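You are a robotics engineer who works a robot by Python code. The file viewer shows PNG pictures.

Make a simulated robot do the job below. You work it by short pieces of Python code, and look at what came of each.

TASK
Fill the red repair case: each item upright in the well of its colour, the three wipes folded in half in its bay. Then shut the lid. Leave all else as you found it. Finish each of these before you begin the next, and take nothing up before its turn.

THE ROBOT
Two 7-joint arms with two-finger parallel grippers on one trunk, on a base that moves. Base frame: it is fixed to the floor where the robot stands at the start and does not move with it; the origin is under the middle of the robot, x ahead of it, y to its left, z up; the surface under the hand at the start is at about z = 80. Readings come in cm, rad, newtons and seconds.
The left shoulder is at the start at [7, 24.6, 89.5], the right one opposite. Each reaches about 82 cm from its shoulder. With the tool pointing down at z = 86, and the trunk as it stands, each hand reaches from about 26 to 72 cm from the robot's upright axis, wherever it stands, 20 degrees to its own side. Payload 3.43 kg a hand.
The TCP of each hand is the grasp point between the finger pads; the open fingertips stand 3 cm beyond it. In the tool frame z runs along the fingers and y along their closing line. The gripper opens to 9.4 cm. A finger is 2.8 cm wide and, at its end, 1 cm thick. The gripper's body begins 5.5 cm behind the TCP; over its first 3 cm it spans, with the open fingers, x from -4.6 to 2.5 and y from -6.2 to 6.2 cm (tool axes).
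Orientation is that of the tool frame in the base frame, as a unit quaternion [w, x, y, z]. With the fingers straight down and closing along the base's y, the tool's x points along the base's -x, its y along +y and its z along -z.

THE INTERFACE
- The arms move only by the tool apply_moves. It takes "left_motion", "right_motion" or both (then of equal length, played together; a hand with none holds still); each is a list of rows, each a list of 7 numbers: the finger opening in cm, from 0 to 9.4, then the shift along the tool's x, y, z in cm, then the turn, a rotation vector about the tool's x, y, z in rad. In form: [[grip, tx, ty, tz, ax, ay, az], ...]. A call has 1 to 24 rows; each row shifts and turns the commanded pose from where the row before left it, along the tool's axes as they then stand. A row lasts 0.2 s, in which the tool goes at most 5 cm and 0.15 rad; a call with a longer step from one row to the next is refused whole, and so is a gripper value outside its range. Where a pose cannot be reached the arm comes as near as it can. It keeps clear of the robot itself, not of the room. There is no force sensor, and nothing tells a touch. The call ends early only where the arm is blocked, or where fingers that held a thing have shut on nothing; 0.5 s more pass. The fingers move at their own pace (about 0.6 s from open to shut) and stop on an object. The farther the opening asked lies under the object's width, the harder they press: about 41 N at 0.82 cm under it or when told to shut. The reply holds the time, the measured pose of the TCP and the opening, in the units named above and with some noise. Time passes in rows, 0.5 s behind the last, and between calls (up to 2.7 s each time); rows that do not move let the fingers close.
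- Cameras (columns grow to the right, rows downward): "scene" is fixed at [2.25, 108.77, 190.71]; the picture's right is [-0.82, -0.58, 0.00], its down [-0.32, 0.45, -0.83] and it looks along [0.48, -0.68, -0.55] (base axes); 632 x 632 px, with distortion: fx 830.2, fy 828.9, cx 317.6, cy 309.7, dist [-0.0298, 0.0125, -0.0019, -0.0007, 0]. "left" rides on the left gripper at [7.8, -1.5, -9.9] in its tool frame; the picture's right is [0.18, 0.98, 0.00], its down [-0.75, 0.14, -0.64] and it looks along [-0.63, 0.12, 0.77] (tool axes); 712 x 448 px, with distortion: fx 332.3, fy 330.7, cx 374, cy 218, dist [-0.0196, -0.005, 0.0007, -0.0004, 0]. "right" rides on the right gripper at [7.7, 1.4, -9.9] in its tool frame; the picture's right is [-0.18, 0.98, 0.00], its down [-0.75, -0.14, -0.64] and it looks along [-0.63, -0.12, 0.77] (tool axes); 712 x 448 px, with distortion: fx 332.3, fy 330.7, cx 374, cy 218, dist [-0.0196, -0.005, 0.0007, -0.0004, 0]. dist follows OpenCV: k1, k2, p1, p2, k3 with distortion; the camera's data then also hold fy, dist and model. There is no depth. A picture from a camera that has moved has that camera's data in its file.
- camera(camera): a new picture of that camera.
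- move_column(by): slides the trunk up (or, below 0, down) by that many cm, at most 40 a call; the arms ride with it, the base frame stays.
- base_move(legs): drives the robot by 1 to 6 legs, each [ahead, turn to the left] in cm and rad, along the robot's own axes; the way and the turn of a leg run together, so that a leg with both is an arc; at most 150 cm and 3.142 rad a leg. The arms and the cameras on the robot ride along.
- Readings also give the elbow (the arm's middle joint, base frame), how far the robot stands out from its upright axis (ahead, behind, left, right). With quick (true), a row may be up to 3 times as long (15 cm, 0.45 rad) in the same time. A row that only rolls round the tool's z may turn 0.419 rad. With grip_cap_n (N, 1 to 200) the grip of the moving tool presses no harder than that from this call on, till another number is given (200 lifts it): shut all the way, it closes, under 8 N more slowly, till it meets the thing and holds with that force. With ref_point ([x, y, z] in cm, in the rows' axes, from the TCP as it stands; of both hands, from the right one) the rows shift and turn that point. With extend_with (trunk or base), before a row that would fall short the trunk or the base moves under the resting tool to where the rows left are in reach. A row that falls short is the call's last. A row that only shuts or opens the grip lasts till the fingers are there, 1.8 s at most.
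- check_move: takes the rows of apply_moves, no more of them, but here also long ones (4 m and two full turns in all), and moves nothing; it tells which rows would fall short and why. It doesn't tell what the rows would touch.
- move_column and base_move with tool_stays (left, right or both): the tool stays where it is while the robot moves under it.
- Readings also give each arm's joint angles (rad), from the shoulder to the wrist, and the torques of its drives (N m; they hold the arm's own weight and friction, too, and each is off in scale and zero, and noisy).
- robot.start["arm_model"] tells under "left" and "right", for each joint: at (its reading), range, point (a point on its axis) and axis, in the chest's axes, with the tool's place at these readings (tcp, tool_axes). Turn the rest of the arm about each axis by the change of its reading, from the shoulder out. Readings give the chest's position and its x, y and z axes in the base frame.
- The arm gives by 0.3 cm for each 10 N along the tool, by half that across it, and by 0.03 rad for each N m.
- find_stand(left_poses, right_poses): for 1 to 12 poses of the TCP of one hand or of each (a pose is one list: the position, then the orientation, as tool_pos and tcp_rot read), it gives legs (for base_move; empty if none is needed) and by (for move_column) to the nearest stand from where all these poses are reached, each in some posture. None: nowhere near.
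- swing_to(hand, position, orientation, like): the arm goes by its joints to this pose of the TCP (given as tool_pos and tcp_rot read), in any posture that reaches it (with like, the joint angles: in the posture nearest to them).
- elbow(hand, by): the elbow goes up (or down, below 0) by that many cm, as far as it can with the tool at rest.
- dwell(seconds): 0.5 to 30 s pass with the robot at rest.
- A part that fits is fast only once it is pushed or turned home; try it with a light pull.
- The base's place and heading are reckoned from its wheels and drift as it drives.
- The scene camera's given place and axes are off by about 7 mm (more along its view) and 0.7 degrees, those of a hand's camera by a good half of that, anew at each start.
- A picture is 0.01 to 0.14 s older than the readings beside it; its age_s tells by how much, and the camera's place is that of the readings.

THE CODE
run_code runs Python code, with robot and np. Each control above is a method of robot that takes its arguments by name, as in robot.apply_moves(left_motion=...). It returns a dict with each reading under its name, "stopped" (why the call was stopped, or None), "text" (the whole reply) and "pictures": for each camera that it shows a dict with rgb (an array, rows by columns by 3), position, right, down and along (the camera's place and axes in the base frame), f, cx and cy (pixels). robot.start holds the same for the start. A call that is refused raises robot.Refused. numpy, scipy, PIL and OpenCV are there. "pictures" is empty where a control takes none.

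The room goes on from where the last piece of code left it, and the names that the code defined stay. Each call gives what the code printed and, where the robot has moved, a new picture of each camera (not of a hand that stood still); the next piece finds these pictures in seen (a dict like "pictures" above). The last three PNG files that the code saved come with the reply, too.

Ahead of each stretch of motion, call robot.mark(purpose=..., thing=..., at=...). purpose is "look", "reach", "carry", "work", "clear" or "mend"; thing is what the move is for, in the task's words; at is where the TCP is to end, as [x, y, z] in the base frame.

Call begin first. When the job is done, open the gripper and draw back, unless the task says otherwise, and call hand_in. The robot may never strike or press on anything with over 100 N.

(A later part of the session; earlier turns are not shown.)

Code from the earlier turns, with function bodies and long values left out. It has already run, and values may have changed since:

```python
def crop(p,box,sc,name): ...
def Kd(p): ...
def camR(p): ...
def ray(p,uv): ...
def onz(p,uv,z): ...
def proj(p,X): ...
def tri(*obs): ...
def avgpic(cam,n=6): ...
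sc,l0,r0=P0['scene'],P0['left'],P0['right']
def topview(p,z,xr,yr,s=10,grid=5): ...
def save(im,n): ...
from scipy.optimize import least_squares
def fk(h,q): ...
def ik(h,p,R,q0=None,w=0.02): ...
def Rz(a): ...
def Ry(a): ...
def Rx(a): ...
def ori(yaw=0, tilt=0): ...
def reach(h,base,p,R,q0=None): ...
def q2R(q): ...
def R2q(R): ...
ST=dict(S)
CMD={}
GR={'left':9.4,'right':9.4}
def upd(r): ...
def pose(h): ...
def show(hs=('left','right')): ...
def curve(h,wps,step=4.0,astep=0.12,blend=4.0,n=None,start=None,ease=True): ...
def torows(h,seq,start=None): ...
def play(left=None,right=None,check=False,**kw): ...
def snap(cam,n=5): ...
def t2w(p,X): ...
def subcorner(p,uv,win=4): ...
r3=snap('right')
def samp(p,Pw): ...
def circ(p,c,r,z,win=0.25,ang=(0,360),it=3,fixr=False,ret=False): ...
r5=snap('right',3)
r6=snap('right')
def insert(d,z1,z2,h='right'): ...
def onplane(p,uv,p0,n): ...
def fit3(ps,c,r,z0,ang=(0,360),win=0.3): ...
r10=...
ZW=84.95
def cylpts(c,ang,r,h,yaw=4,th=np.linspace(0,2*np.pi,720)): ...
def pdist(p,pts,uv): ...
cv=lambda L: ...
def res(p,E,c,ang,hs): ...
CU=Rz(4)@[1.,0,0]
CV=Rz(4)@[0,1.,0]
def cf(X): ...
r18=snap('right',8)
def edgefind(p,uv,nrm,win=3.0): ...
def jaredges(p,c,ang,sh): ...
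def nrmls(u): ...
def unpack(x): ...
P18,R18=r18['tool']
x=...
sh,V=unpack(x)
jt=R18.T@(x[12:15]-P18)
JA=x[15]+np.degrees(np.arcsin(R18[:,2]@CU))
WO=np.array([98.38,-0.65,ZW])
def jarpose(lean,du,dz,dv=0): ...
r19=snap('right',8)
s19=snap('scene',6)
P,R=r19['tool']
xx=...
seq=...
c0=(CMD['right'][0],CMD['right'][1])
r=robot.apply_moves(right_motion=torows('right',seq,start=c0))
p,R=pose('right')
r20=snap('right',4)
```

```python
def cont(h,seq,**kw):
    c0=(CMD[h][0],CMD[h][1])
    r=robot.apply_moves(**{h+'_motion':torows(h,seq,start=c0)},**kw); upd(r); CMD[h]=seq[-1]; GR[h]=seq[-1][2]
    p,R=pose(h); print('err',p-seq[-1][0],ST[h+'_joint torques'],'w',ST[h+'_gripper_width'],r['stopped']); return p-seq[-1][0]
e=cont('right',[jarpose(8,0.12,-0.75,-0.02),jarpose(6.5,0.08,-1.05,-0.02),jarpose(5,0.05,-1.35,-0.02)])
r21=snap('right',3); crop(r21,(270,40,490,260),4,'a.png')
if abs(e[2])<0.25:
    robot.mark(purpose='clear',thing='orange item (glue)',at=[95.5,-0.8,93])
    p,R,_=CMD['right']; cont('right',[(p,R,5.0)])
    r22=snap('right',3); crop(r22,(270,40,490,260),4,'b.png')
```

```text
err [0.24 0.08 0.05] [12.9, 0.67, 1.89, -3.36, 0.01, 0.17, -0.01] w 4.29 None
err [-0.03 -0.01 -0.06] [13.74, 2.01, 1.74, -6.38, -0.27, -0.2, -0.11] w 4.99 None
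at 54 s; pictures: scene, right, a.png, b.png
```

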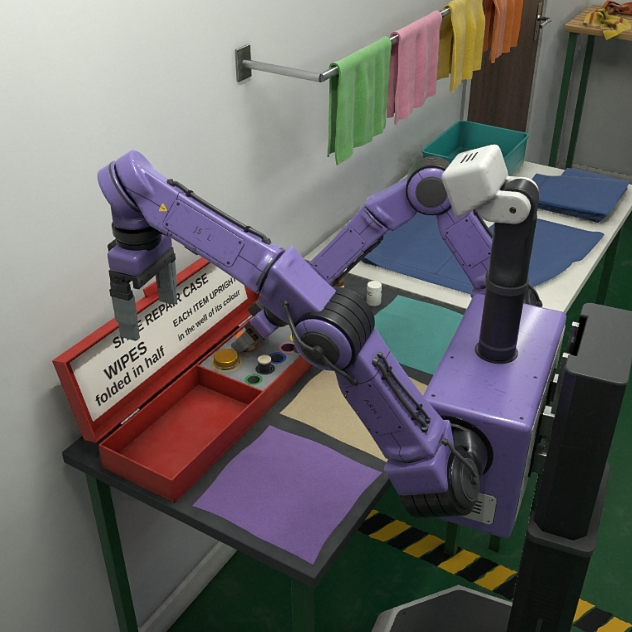

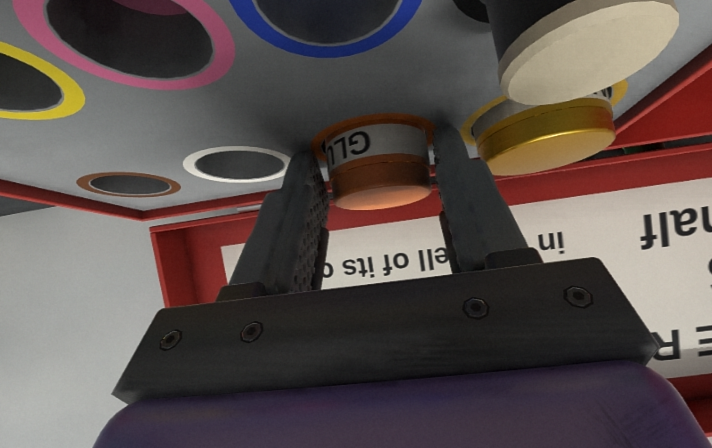

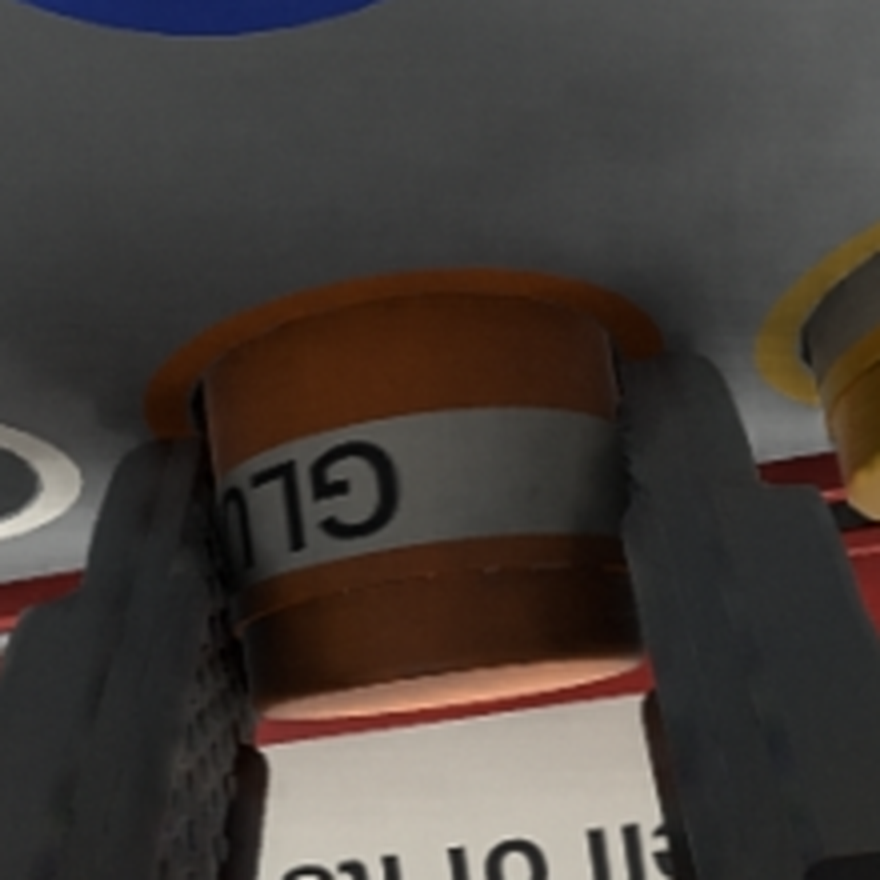

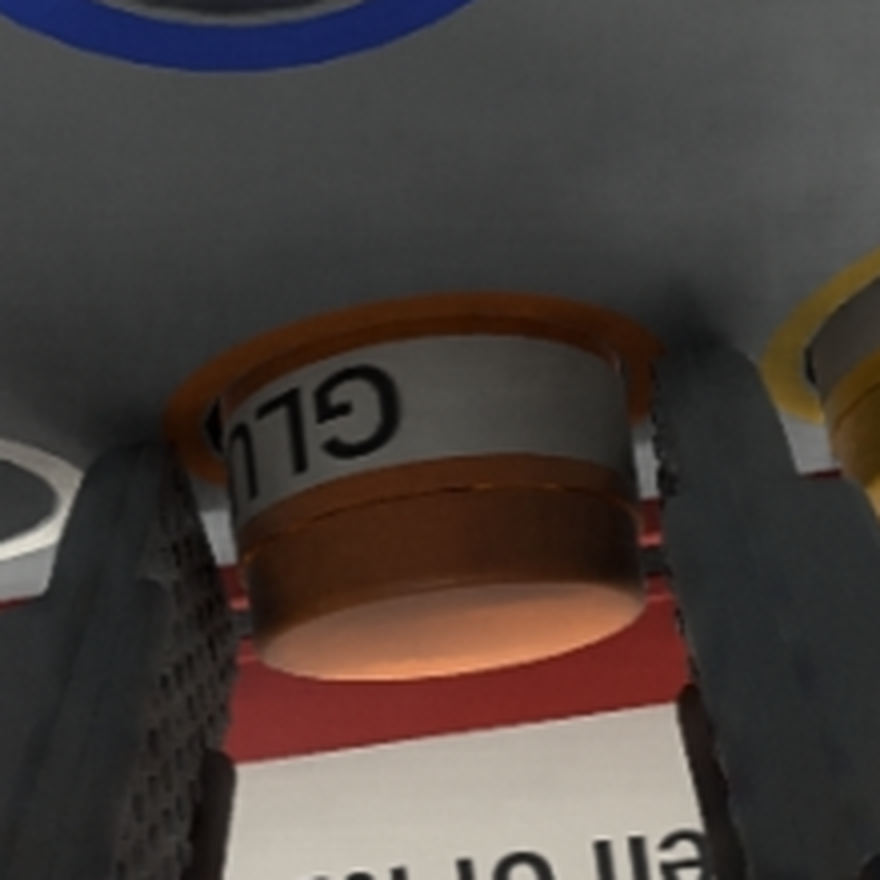

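```python
R0=ori(4,0)
robot.mark(purpose='reach',thing='white item (talc)',at=[88.8,-37.95,85.6])
p,R,_=CMD['right']
seq=curve('right',[(p+[-0.5,0,3.2],R,5.0),((93.5,-12,94),ori(4,20),5.4),((88.8,-36.5,93),R0,5.6),((88.8,-37.9,91),R0,5.6)],step=4,blend=2.0,start=(p,R))
print(robot.check_move(right_motion=torows('right',seq,start=(p,R)))['text'],len(seq))
cont('right',seq); show(['right'])
r23=snap('right',6)
for z in(84.8,85.0,85.2): print(z,[circ(q,onz(q,proj(q,[88.9,-37.9,85]),z),1.72,z,0.3)[:3] for q in(r23,r6,r3)])
crop(r23,(270,40,490,260),4,'a.png')
```

```text
every row is in reach 12
err [-0.11  0.07  0.03] [9.75, -12.25, 8.58, -0.33, -0.07, 0.02, 0.05] w 5.7 None
right [ 88.69 -37.83  91.03] z-axis [ 0.  0. -1.] y-axis [-0.07  1.    0.  ] w 5.7 q [ 2.96  1.53  0.36  1.75 -0.74 -2.16  1.09] elb [57.2, -48.1, 104.2]
t 57.4 stopped None chest [36.2, 2.15, 102.47] base [36.25, 2.28, 0.207] out [59.0, 27.0, 33.0, 60.0]
84.8 [array([ 88.97, -37.98,   1.72]), array([ 89.01, -38.07,   1.72]), array([ 88.94, -38.11,   1.71])]
85.0 [array([ 88.87, -37.97,   1.69]), array([ 88.89, -37.87,   1.7 ]), array([ 88.89, -37.9 ,   1.7 ])]
85.2 [array([ 88.77, -37.96,   1.67]), array([ 88.78, -37.67,   1.68]), array([ 88.83, -37.69,   1.68])]
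at 57 s; pictures: scene, right, a.png
```

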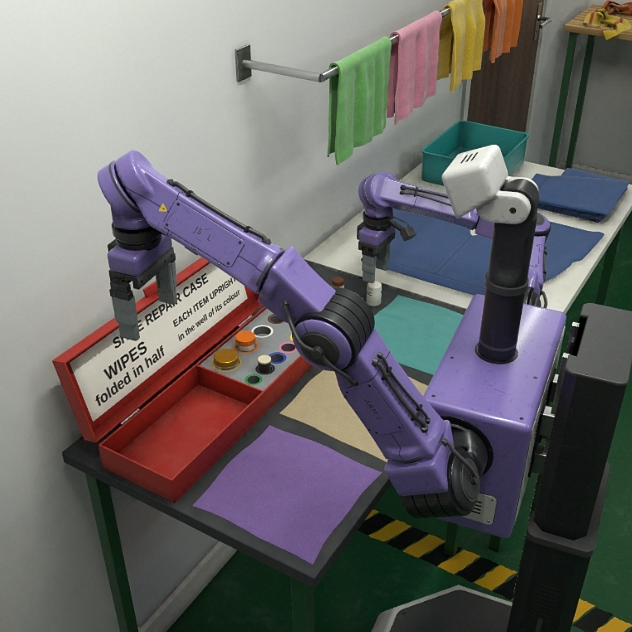

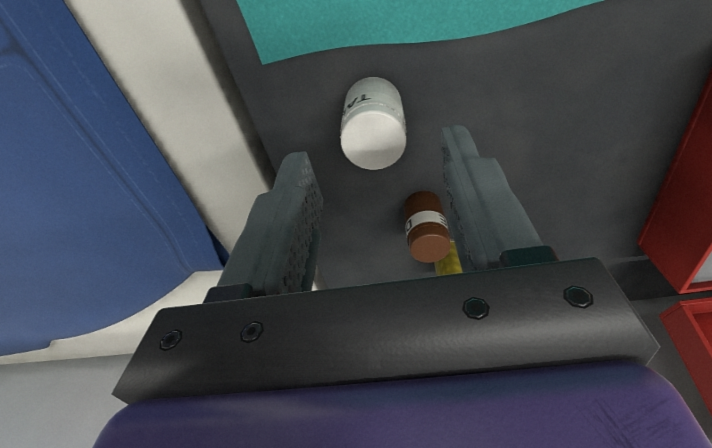

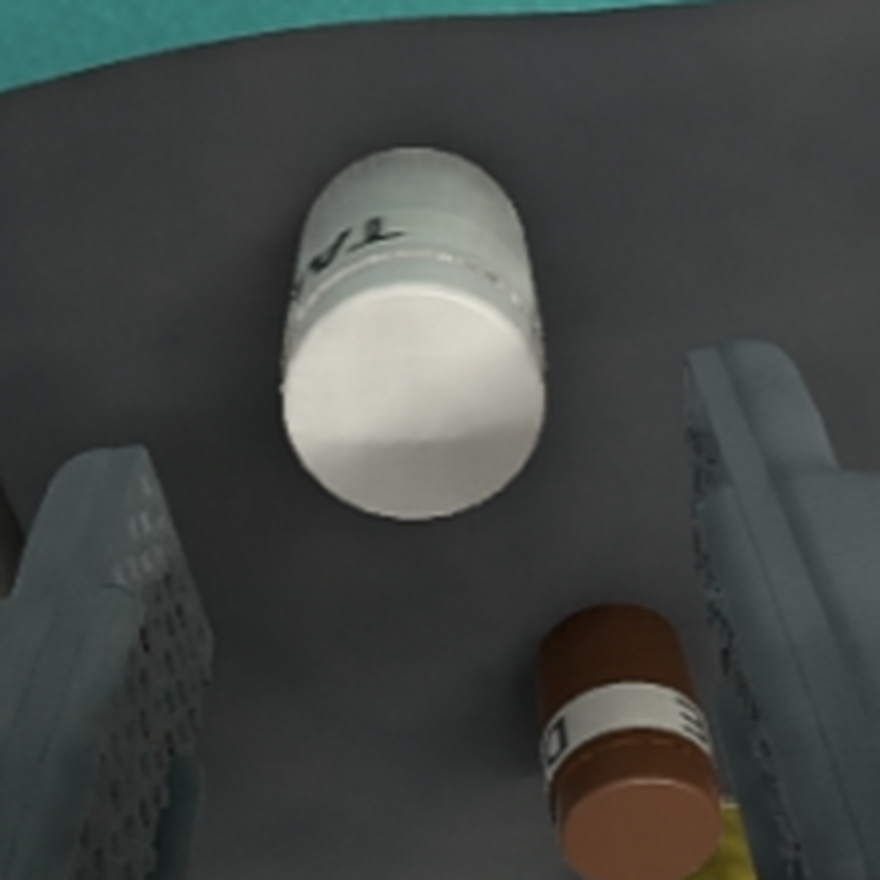

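```python
G=np.array([88.82,-38.02,85.4])
seq=curve('right',[(G+[0,0,3],R0,5.6),(G,R0,5.6)],step=3,blend=1.0)
seq+=[(seq[-1][0],R0,0.0)]
r=play(right=seq,grip_cap_n=18)
r24=snap('right',4); Pg=r24['tool'][0]
o=circ(r24,(88.9,-37.96),1.7,84.95,0.2,ang=(-60,60)); f=circ(r24,(88.9,-37.96),1.8,79.65,0.2,ang=(115,245)); print('top',o,'foot',f,Pg)
off=np.array([88.9,-37.96])-Pg[:2]
crop(r24,(270,40,490,260),4,'a.png')
W=np.array([98.82,-6.95])-off
seq=curve('right',[((88.8,-38,90),R0,0),((96.5,-24,94.2),R0,0),((W[0],W[1],93.5),R0,0),((W[0],W[1],91.3),R0,0)],blend=2.5)
c=play(right=seq,check=True)
```

```text
right err [ 0.03 -0.07 -0.05] [-0.24  0.34  0.24] w 3.47
top [ 88.95 -38.     1.69   0.01  72.  ] foot [ 89.09 -38.01   1.84   0.01  72.  ] [ 88.85 -38.09  85.35]
every row is in reach
at 60 s; pictures: scene, right, a.png
```

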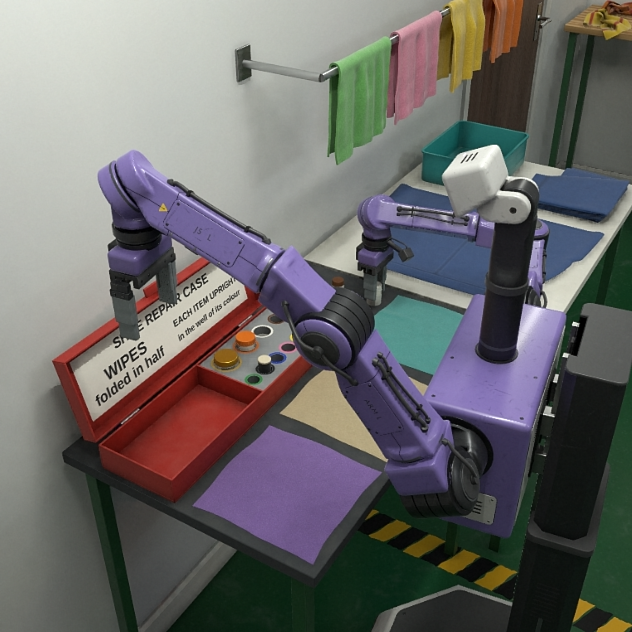

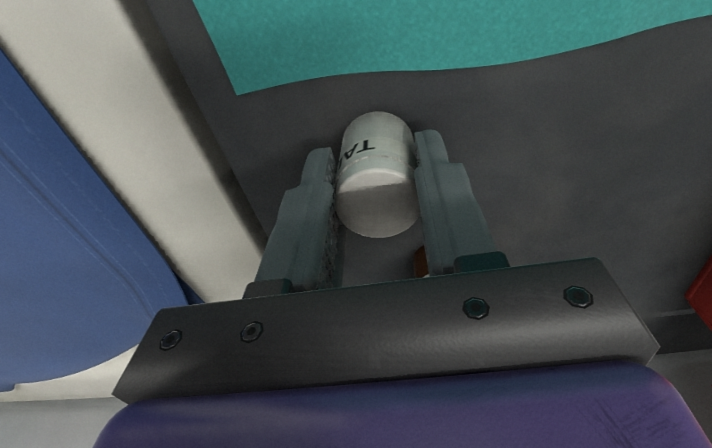

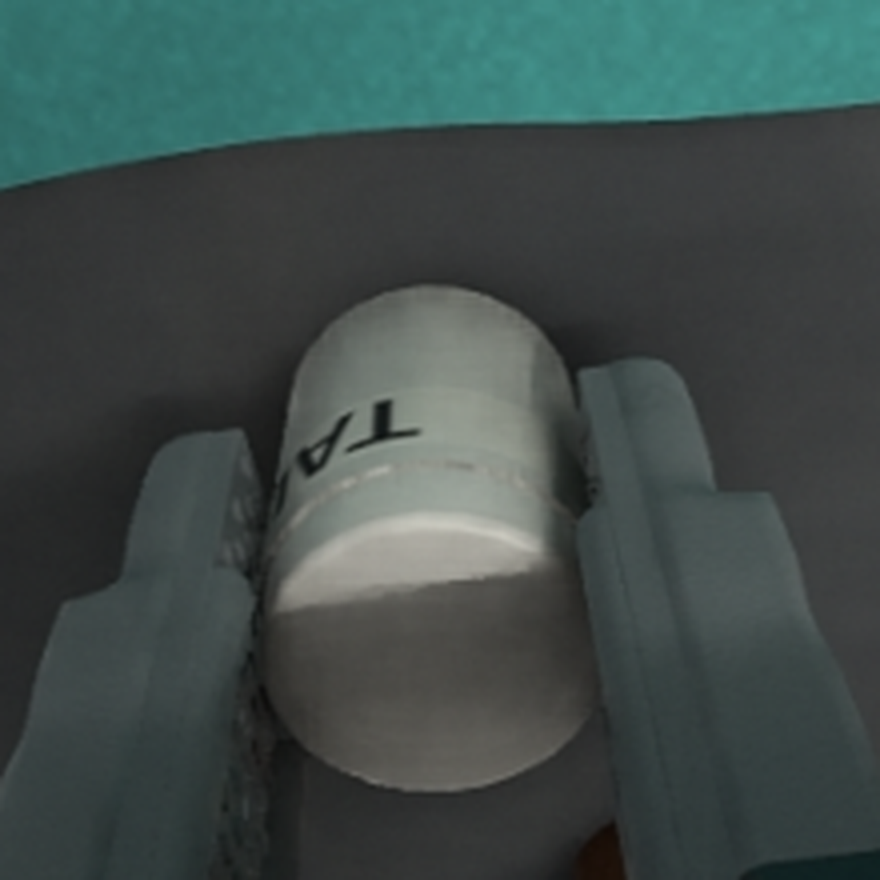

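```python
robot.mark(purpose='carry',thing='white item (talc)',at=[float(W[0]),float(W[1]),88.6])
seq=curve('right',[((88.8,-37.8,89),R0,0),((90.5,-27,92.5),R0,0),((97.5,-19,94),R0,0),((W[0],W[1],93.5),R0,0),((W[0],W[1],91.2),R0,0)],blend=3)
c=play(right=seq,check=True)
r=play(right=seq); show(['right'])
r25=snap('right',8); P=r25['tool'][0]
for z in(84.85,84.95,85.05): print(z,'well',circ(r25,(98.85,-6.95),2.42,z,0.2,ang=(100,260)),'inner',circ(r25,(98.85,-6.95),1.92,z,0.15,ang=(125,235)),'brown',circ(r25,(99.2,-12.7),2.11,z,0.3))
print('top',circ(r25,P[:2]+off,1.7,P[2]-(Pg[2]-84.95),0.2,ang=(-60,60)),'foot',circ(r25,P[:2]+off,1.82,P[2]-(Pg[2]-79.65),0.25,ang=(120,240)),P[:2]+off)
crop(r25,(300,55,450,245),5,'a.png')
```

```text
every row is in reach
right err [-0.01 -0.04  0.13] [ 0.12 -0.11 -0.33] w 3.47
right [98.76 -7.12 91.33] z-axis [ 0.  0. -1.] y-axis [-0.06  1.    0.  ] w 3.47 q [ 2.2   0.5   0.79  1.33 -0.45 -1.59  1.14] elb [72.8, -27.5, 116.4]
t 62.7 stopped None chest [36.19, 2.12, 102.56] base [36.25, 2.28, 0.207] out [65.0, 27.0, 33.0, 45.0]
84.85 well [98.85 -6.88  2.43  0.01 72.  ] inner [98.82 -6.89  1.95  0.01 72.  ] brown [ 99.23 -12.73   2.12   0.01  62.  ]
84.95 well [98.8  -6.88  2.42  0.01 72.  ] inner [98.77 -6.89  1.94  0.01 72.  ] brown [ 99.18 -12.69   2.11   0.01  63.  ]
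85.05 well [98.75 -6.88  2.4   0.01 72.  ] inner [98.73 -6.88  1.93  0.01 72.  ] brown [ 99.13 -12.65   2.1    0.01  63.  ]
top [98.88 -7.01  1.68  0.01 71.  ] foot [99.03 -7.01  1.84  0.01 72.  ] [98.81 -6.99]
at 63 s; pictures: scene, right, a.png
```

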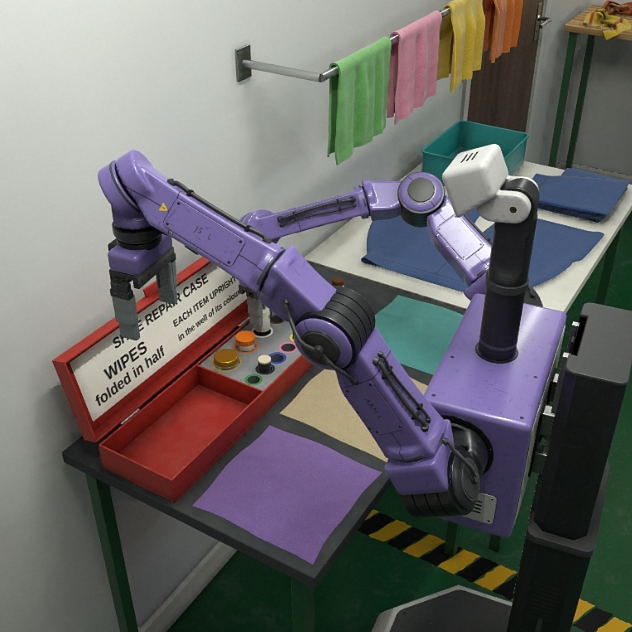

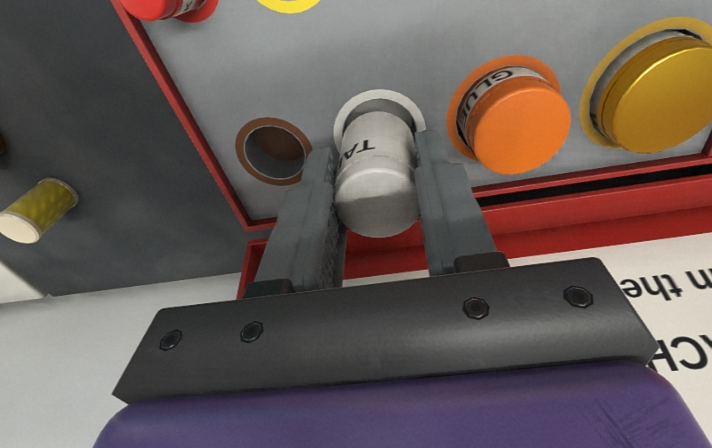

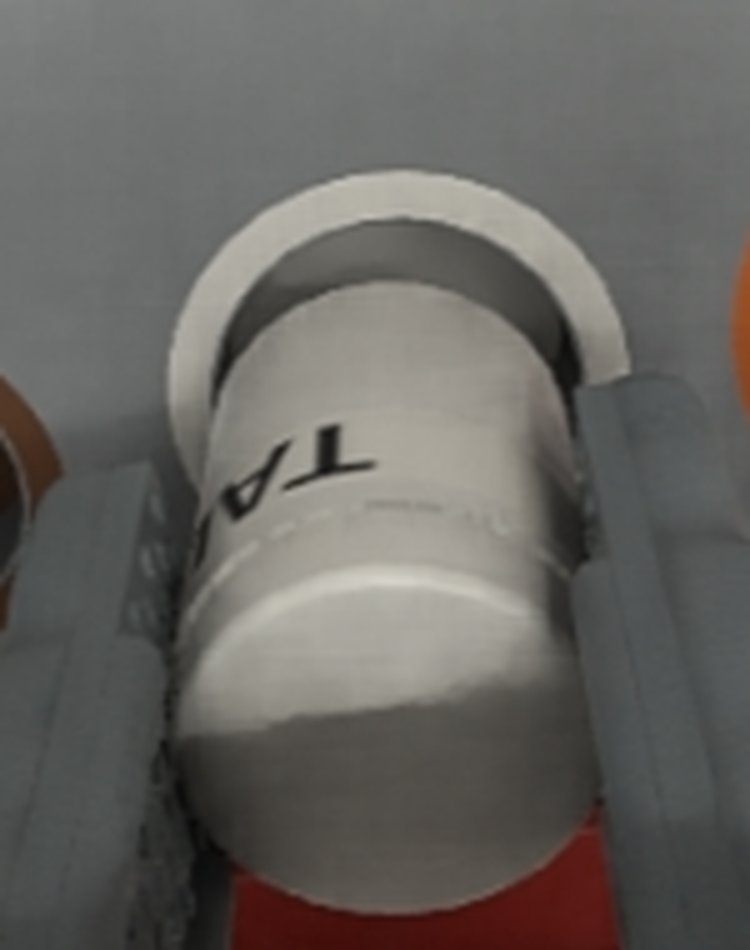

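```python
def enter(d,zp,h='right'):
    # zp: TCP height at the pick; rim is met at zp+5.25, floor at zp+3.15
    p,R=pose(h); c,Rc,_=CMD[h]; base=c-p   # rows are relative to the commanded pose
    a=np.array([p[0]+d[0],p[1]+d[1],0])+base
    mk=lambda z:(a+[0,0,z],Rc,0.0)
    e=cont(h,[mk(zp+5.65),mk(zp+5.5),mk(zp+5.1),mk(zp+4.7)])
    return mk,e+base
mk,e=enter((-0.07,0.13),Pg[2]); print(e)
r26=snap('right',4); crop(r26,(300,55,450,245),5,'a.png')
```

```text
err [0.02 0.02 0.07] [17.62, -1.16, 5.79, -4.51, -0.22, 0.14, -0.07] w 3.47 None
[ 0.03  0.06 -0.06]
at 64 s; pictures: scene, right, a.png
```

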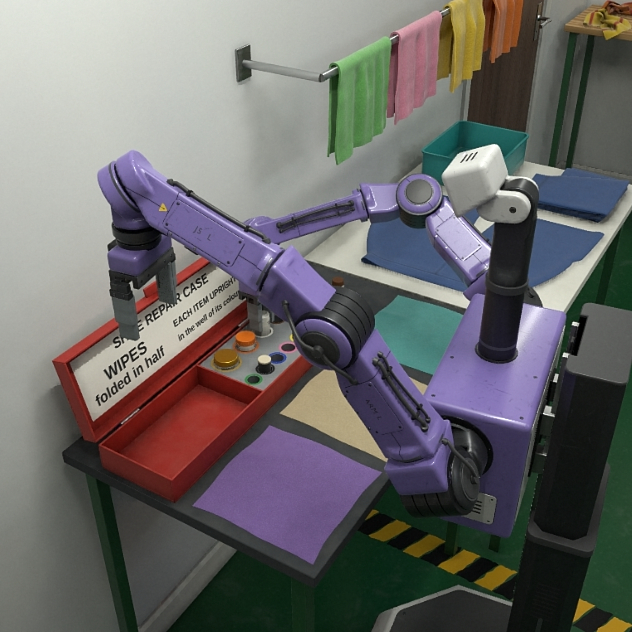

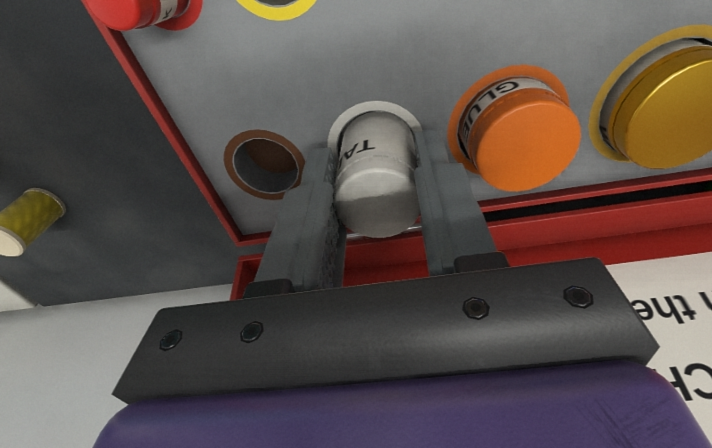

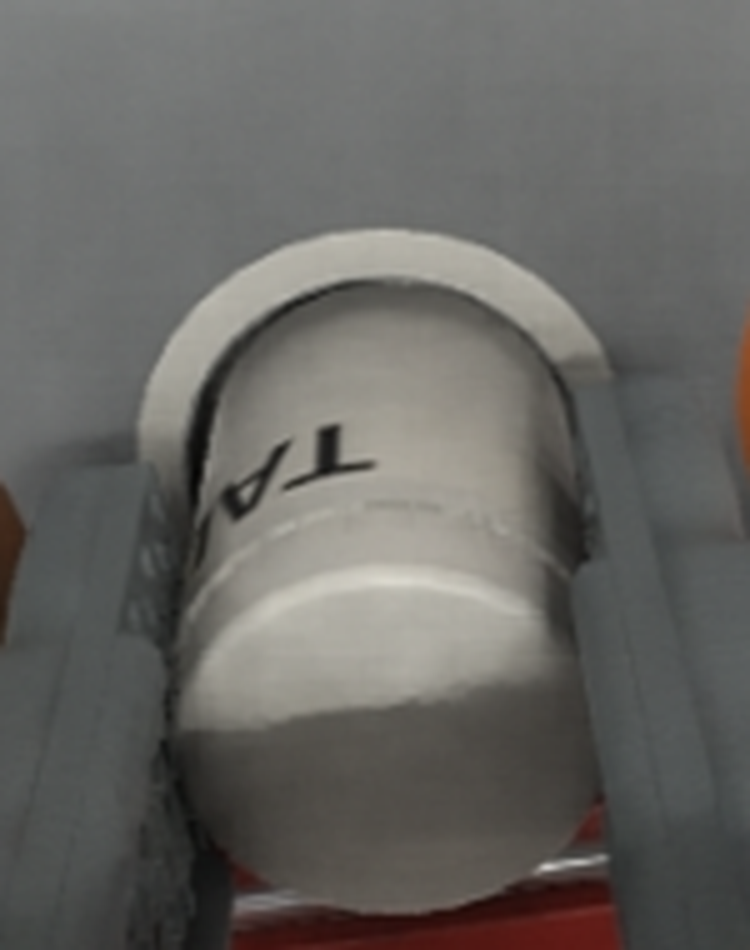

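```python
print('wrist top',[ (h,proj(sc,[52.7,26.7,110.57+h]).round(0)) for h in (19,22,24,26)])
e=cont('right',[mk(Pg[2]+4.0),mk(Pg[2]+3.45),mk(Pg[2]+3.25)])
if abs(e[2])<0.35:
    robot.mark(purpose='clear',thing='white item (talc)',at=[98.7,-7,93])
    p,R,_=CMD['right']; cont('right',[(p,R,4.2)])
    robot.mark(purpose='reach',thing='brown item (dye)',at=[97.4,-35.05,85.75])
    seq=curve('right',[(p+[0,0,5.2],R,4.2),((96,-21,93),R0,5.0),((93.5,-30,89),R0,5.0),((94.0,-35.0,88.6),R0,5.0)],step=4,blend=2.5,start=(p,R))
    print(robot.check_move(right_motion=torows('right',seq,start=(p,R)))['text'],len(seq))
    cont('right',seq); show(['right'])
    r27=snap('right',6)
    for z in(84.6,84.8,85.0): print(z,[circ(q,onz(q,proj(q,[97.48,-35,84.8]),z),1.39,z,0.3)[:3] for q in(r27,r10,r23,r5)])
    crop(r27,(270,40,490,260),4,'a.png')
```

```text
wrist top [(19, array([362., 295.])), (22, array([363., 276.])), (24, array([363., 263.])), (26, array([364., 250.]))]
err [ 0.07 -0.01  0.09] [17.74, -2.23, 6.34, -4.2, -0.17, 0.08, -0.13] w 3.47 None
err [0.08 0.01 0.08] [17.52, -1.7, 5.87, -4.13, -0.19, 0.07, 0.03] w 4.18 None
every row is in reach 10
err [-0.02 -0.03  0.04] [11.96, -9.86, 8.15, -1.38, -0.26, 0.04, 0.04] w 4.98 None
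right [ 93.98 -35.03  88.64] z-axis [ 0.  0. -1.] y-axis [-0.06  1.    0.  ] w 4.98 q [ 2.52  1.24  0.56  1.57 -0.74 -1.79  0.88] elb [62.0, -45.0, 109.81]
t 68.0 stopped None chest [36.2, 2.13, 102.41] base [36.25, 2.28, 0.207] out [59.0, 27.0, 33.0, 58.0]
84.6 [array([ 97.67, -35.02,   1.39]), array([ 97.61, -35.14,   1.41]), array([ 97.62, -35.07,   1.4 ]), array([ 97.67, -35.19,   1.43])]
84.8 [array([ 97.5 , -35.01,   1.37]), array([ 97.49, -35.  ,   1.39]), array([ 97.42, -35.09,   1.38]), array([ 97.47, -34.89,   1.41])]
85.0 [array([ 97.33, -34.99,   1.35]), array([ 97.36, -34.87,   1.38]), array([ 97.21, -35.11,   1.36]), array([ 97.27, -34.59,   1.39])]
at 68 s; pictures: scene, right, a.png
```

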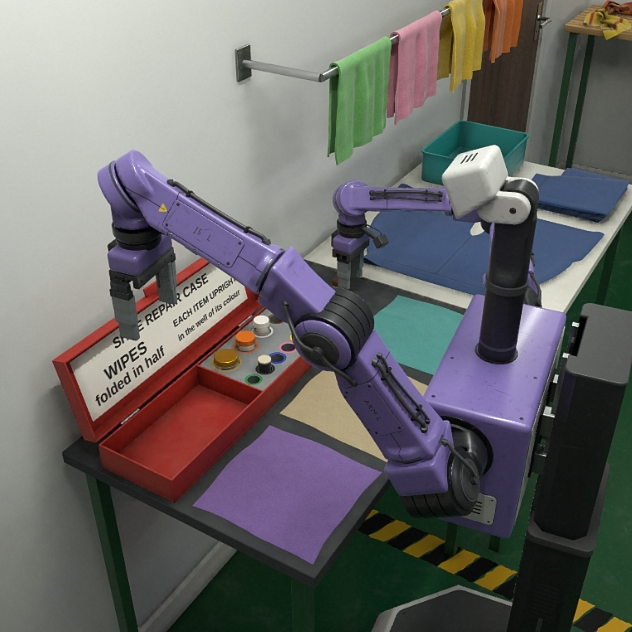

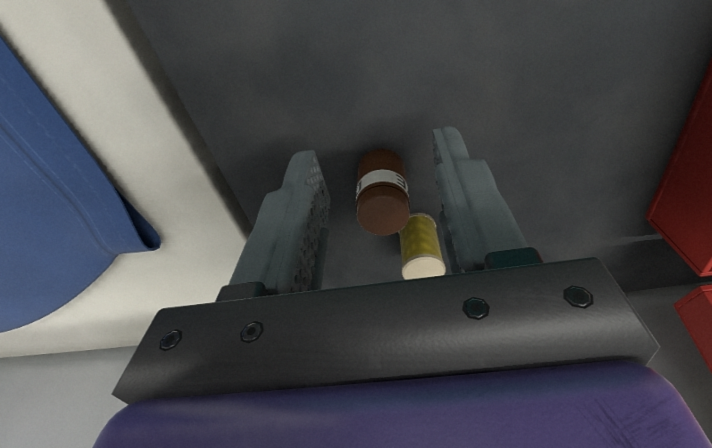

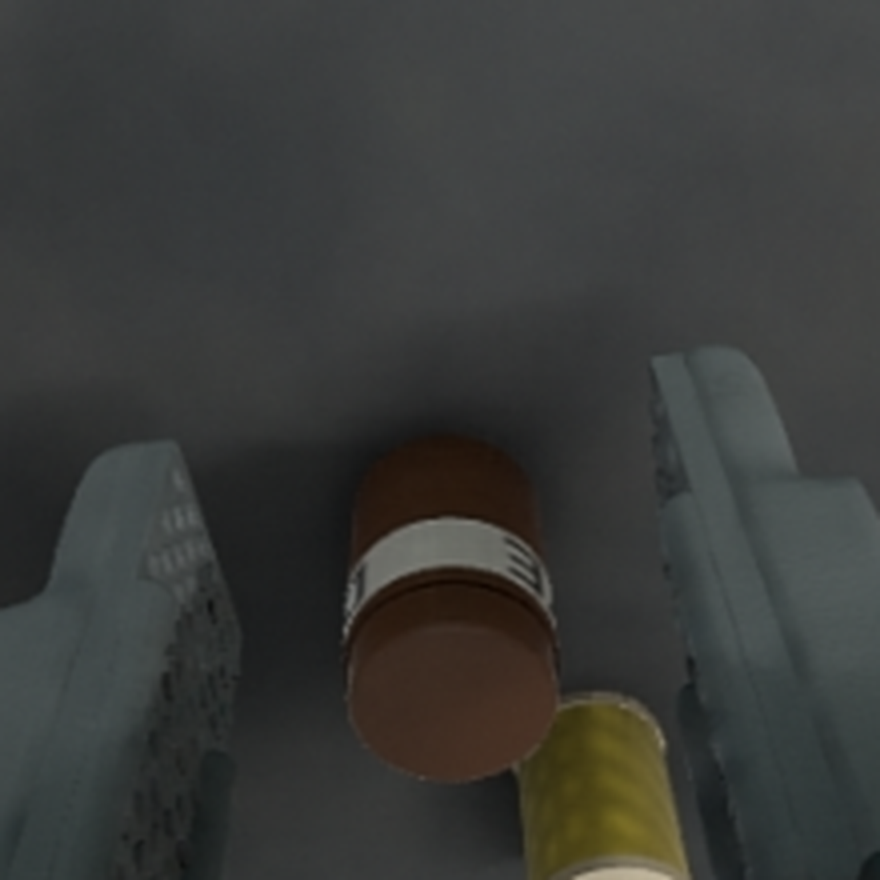

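```python
IT=np.array([97.52,-35.02]); G=np.array([97.42,-35.1,85.7])
seq=curve('right',[(G+[-0.6,0,1.2],R0,5.0),(G,R0,5.0)],step=2.5,blend=1.0)
seq+=[(seq[-1][0],R0,0.0)]
r=play(right=seq,grip_cap_n=18)
r28=snap('right',4); Pg=r28['tool'][0]
print('top',circ(r28,IT,1.38,84.75,0.2,ang=(-60,60)),'foot',circ(r28,IT,1.5,79.65,0.2,ang=(115,245)),Pg)
off=IT-Pg[:2]
crop(r28,(300,55,450,245),5,'a.png')
if 2.6<ST['right_gripper_width']<3.2:
    W=np.array([99.2,-12.69])-off
    robot.mark(purpose='carry',thing='brown item (dye)',at=[float(W[0]),float(W[1]),88.9])
    seq=curve('right',[((97.3,-35.0,87.3),R0,0),((96.5,-27.5,88.3),R0,0),((97.5,-22,93.6),R0,0),((W[0],W[1],93.4),R0,0),((W[0],W[1],91.6),R0,0)],blend=2.5)
    c=play(right=seq,check=True)
    r=play(right=seq); show(['right'])
    r29=snap('right',8); P=r29['tool'][0]
    print('well',circ(r29,(99.2,-12.69),2.11,ZW,0.2,ang=(100,260)),'inner',circ(r29,(99.2,-12.69),1.62,ZW,0.15,ang=(125,235)))
    print('top',circ(r29,P[:2]+off,1.38,P[2]-(Pg[2]-84.75),0.2,ang=(-60,60)),'foot',circ(r29,P[:2]+off,1.5,P[2]-(Pg[2]-79.65),0.2,ang=(120,240)),P[:2]+off)
    crop(r29,(300,55,450,245),5,'b.png')
```

```text
right err [0.   0.01 0.03] [0.11 0.12 0.36] w 2.9
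top [ 97.74 -34.98   1.28   0.02  65.  ] foot [ 97.75 -35.04   1.53   0.01  72.  ] [ 97.42 -35.09  85.73]
every row is in reach
right err [-1.05 -5.85  1.86] [-0.1  -0.35 -0.45] w 0.0
STOPPED t: 72.6
left_tool_pos: [82.2, 39.12, 123.58]
left_tcp_rot: [0.0, -0.105, 0.995, 0.001]
left_gripper_width: 9.41
left_joint angles: [2.656, 0.066, 0.082, 0.682, 0.962, -2.604, 1.066]
left_joint torques: [11.07, -1.31, 0.94, -8.51, -0.19, 0.06, -0.04]
left_elbow: [53.3, 32.7, 126.7]
right_tool_pos: [98.05, -18.61, 93.46]
right_tcp_rot: [0.003, -0.031, 1.0, -0.001]
right_gripper_width: 0.0
right_joint angles: [2.344, 0.77, 0.707, 1.445, -0.501, -1.682, 1.045]
right_joint torques: [15.8, -4.67, 6.94, -3.86, -0.03, -0.03, -0.05]
right_elbow: [69.1, -35.3, 116.4]
right joints allow a turn about the tool's z of: [2.967, -4.887]
trunk travel left (down, up): [-60.5, 23.5]
robot x, y, heading: [36.25, 2.28, 0.207]
stands out: [62.0, 27.0, 33.0, 51.0]
chest position: [36.19, 2.11, 102.5]
chest axes: [[0.9782, 0.2074, 0.0], [-0.2074, 0.9782, 0.0002], [0.0, -0.0001, 1.0]]
stopped in row 6 (right hand): the held thing left the tool; the commanded pose is now the measured one
right [ 98.05 -18.61  93.46] z-axis [ 0.01 -0.   -1.  ] y-axis [-0.06  1.   -0.  ] w 0.0 q [ 2.34  0.77  0.71  1.45 -0.5  -1.68  1.04] elb [69.1, -35.3, 116.4]
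t 72.6 stopped stopped in row 6 (right hand): the held thing left the tool; the commanded pose is now the measured one chest [36.19, 2.11, 102.5] base [36.25, 2.28, 0.207] out [62.0, 27.0, 33.0, 51.0]
well [ 99.16 -12.7    2.12   0.01  72.  ] inner [ 99.15 -12.71   1.61   0.01  72.  ]
top [ 98.22 -18.46   1.25   0.03  47.  ] foot [ 98.31 -18.5    1.64   0.04  46.  ] [ 98.15 -18.54]
at 73 s; pictures: scene, right, a.png, b.png
```

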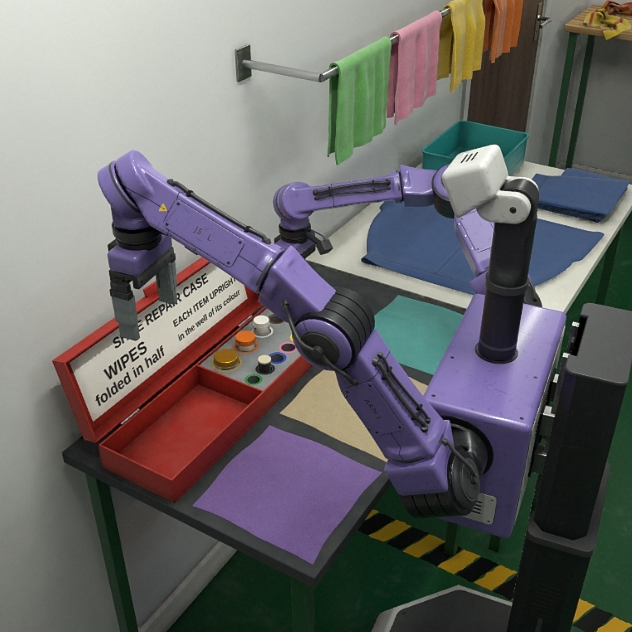

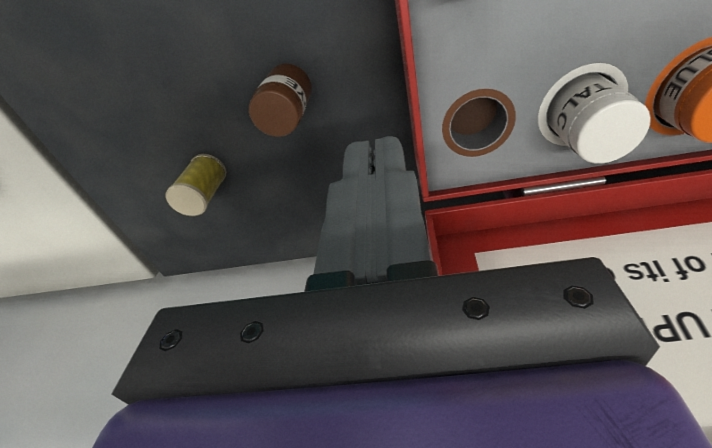

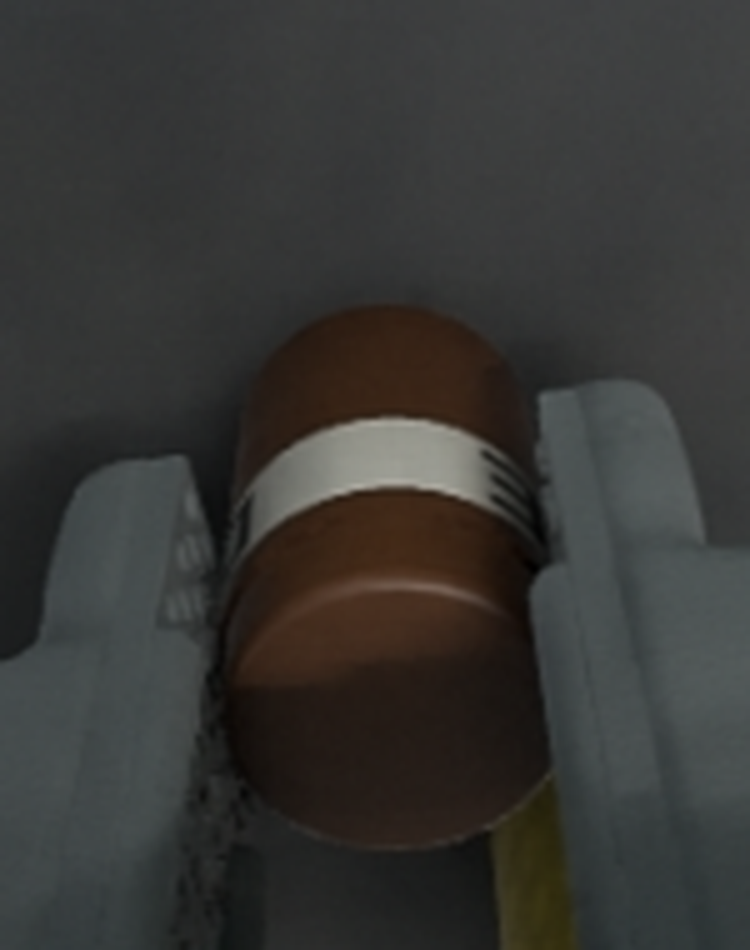

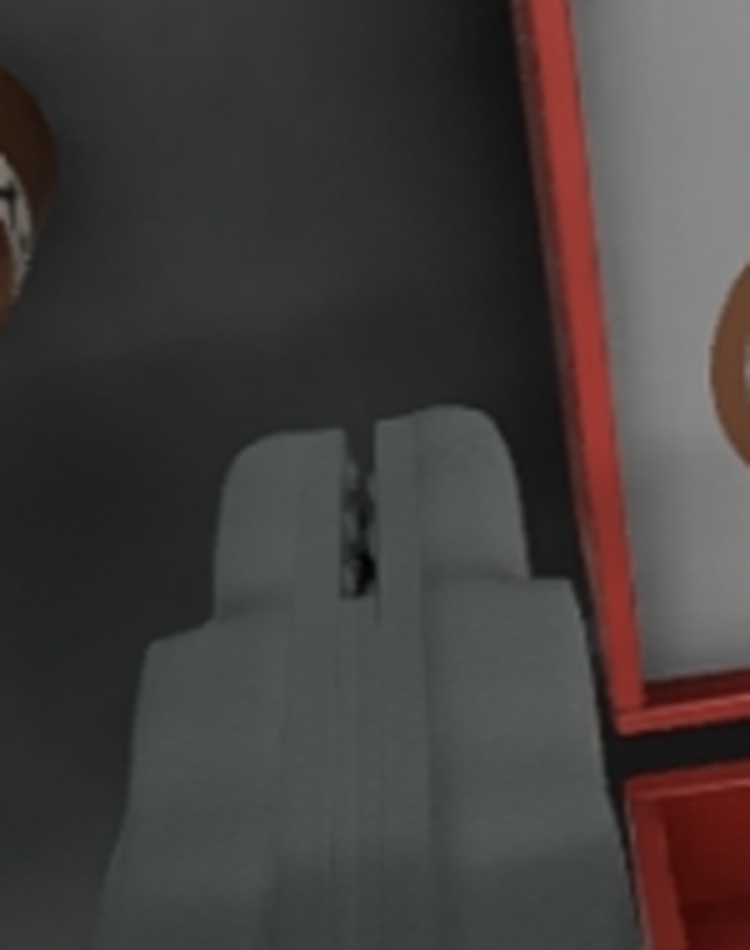

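```python
c=onz(r29,(273.5,113),84.75); print(c,circ(r29,c,1.38,84.75,0.3),'foot',circ(r29,c,1.5,79.65,0.3,ang=(60,200)))
save(topview(r29,85.8,(92,106),(-30,-8),50,1),'a.png')
crop(r29,(220,40,340,160),7,'b.png')
print('wall inner top',[cf(onz(r29,uv,85.8)) for uv in((416,60),(428.5,195))],'well',cf([99.16,-12.7,85]))
```

```text
[ 97.11 -24.4   84.75] [ 97.19 -24.46   1.39   0.01  66.  ] foot [ 97.28 -24.56   1.53   0.01  68.  ]
wall inner top [array([ 8.21,  0.3 , 85.8 ]), array([16.59,  0.17, 85.8 ])] well [12.67  3.52 85.  ]
at 73 s; pictures: a.png, b.png
```

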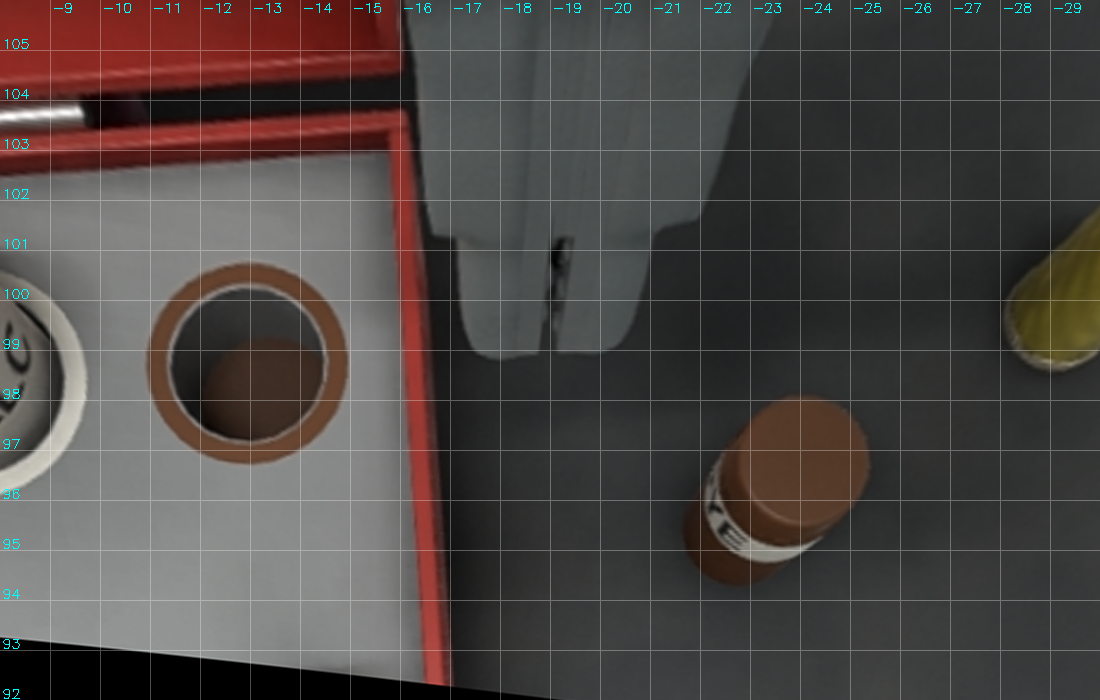

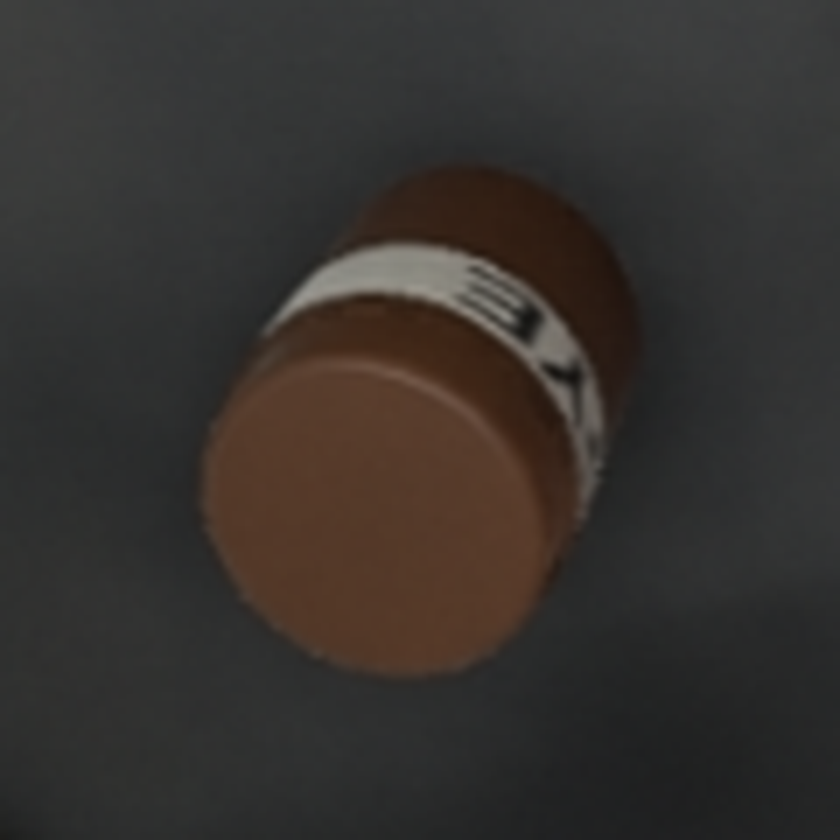

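```python
IT=np.array([97.22,-24.5]); G=np.array([97.2,-24.57,84.8])
robot.mark(purpose='mend',thing='brown item (dye)',at=[float(v) for v in G])
seq=curve('right',[((97.2,-24.57,91.5),R0,5.2),(G,R0,5.2)],step=2.6,blend=2.5)
seq+=[(seq[-1][0],R0,0.0)]
r=play(right=seq,grip_cap_n=22)
r30=snap('right',4); Pg=r30['tool'][0]; w0=ST['right_gripper_width']
print('top',circ(r30,IT,1.38,84.75,0.2,ang=(-60,60)),'foot',circ(r30,IT,1.5,79.65,0.25,ang=(115,245)),Pg)
off=IT-Pg[:2]
crop(r30,(300,55,450,255),4.5,'a.png')
```

```text
right err [-0.01 -0.01  0.01] [0.34 0.13 0.24] w 2.86
top [ 97.24 -24.53   1.36   0.03  62.  ] foot [ 97.38 -24.49   1.52   0.01  66.  ] [ 97.19 -24.58  84.81]
at 76 s; pictures: scene, right, a.png
```

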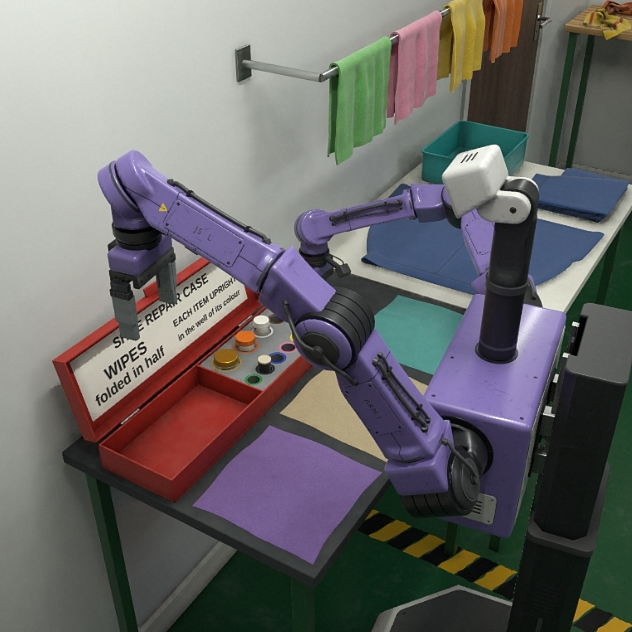

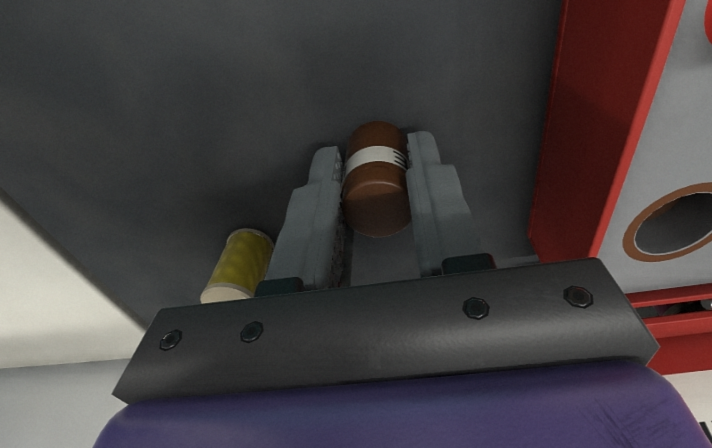

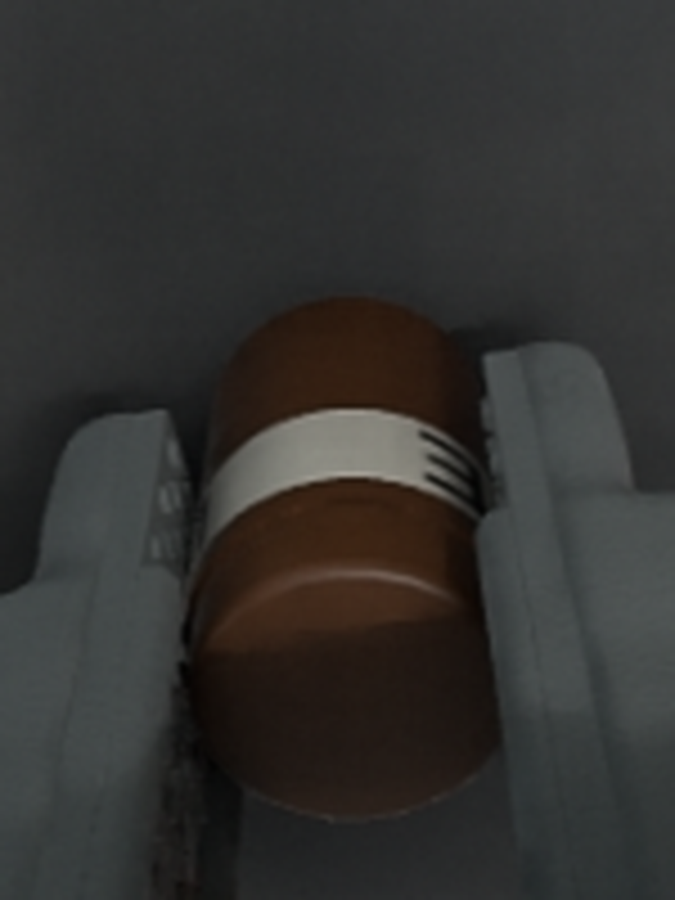

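```python
W=np.array([99.18,-12.7])-off
robot.mark(purpose='carry',thing='brown item (dye)',at=[float(W[0]),float(W[1]),88.2])
p,R,_=CMD['right']
cont('right',[(p+[0,0,0.5],R,0.0),(p+[0,0,1.0],R,0.0)])
r31=snap('right',4); P=r31['tool'][0]
f0=circ(r30,IT,1.5,79.65,0.25,ang=(115,245)); f1=circ(r31,IT,1.5,79.65+P[2]-Pg[2],0.25,ang=(115,245)); print(f0[:3]-np.r_[Pg[:2],0],f1[:3]-np.r_[P[:2],0])
d=np.abs(r31['rgb'][135:230,350:405].astype(float)-r30['rgb'][135:230,350:405]).mean(); print(d)
crop(r31,(300,55,450,255),4.5,'a.png')
```

```text
err [ 0.03 -0.04 -0.06] [15.28, -6.1, 7.47, -3.73, -0.06, -0.07, 0.01] w 2.86 None
[0.19 0.09 1.52] [0.19 0.09 1.53]
2.5432216905901117
at 76 s; pictures: scene, right, a.png
```

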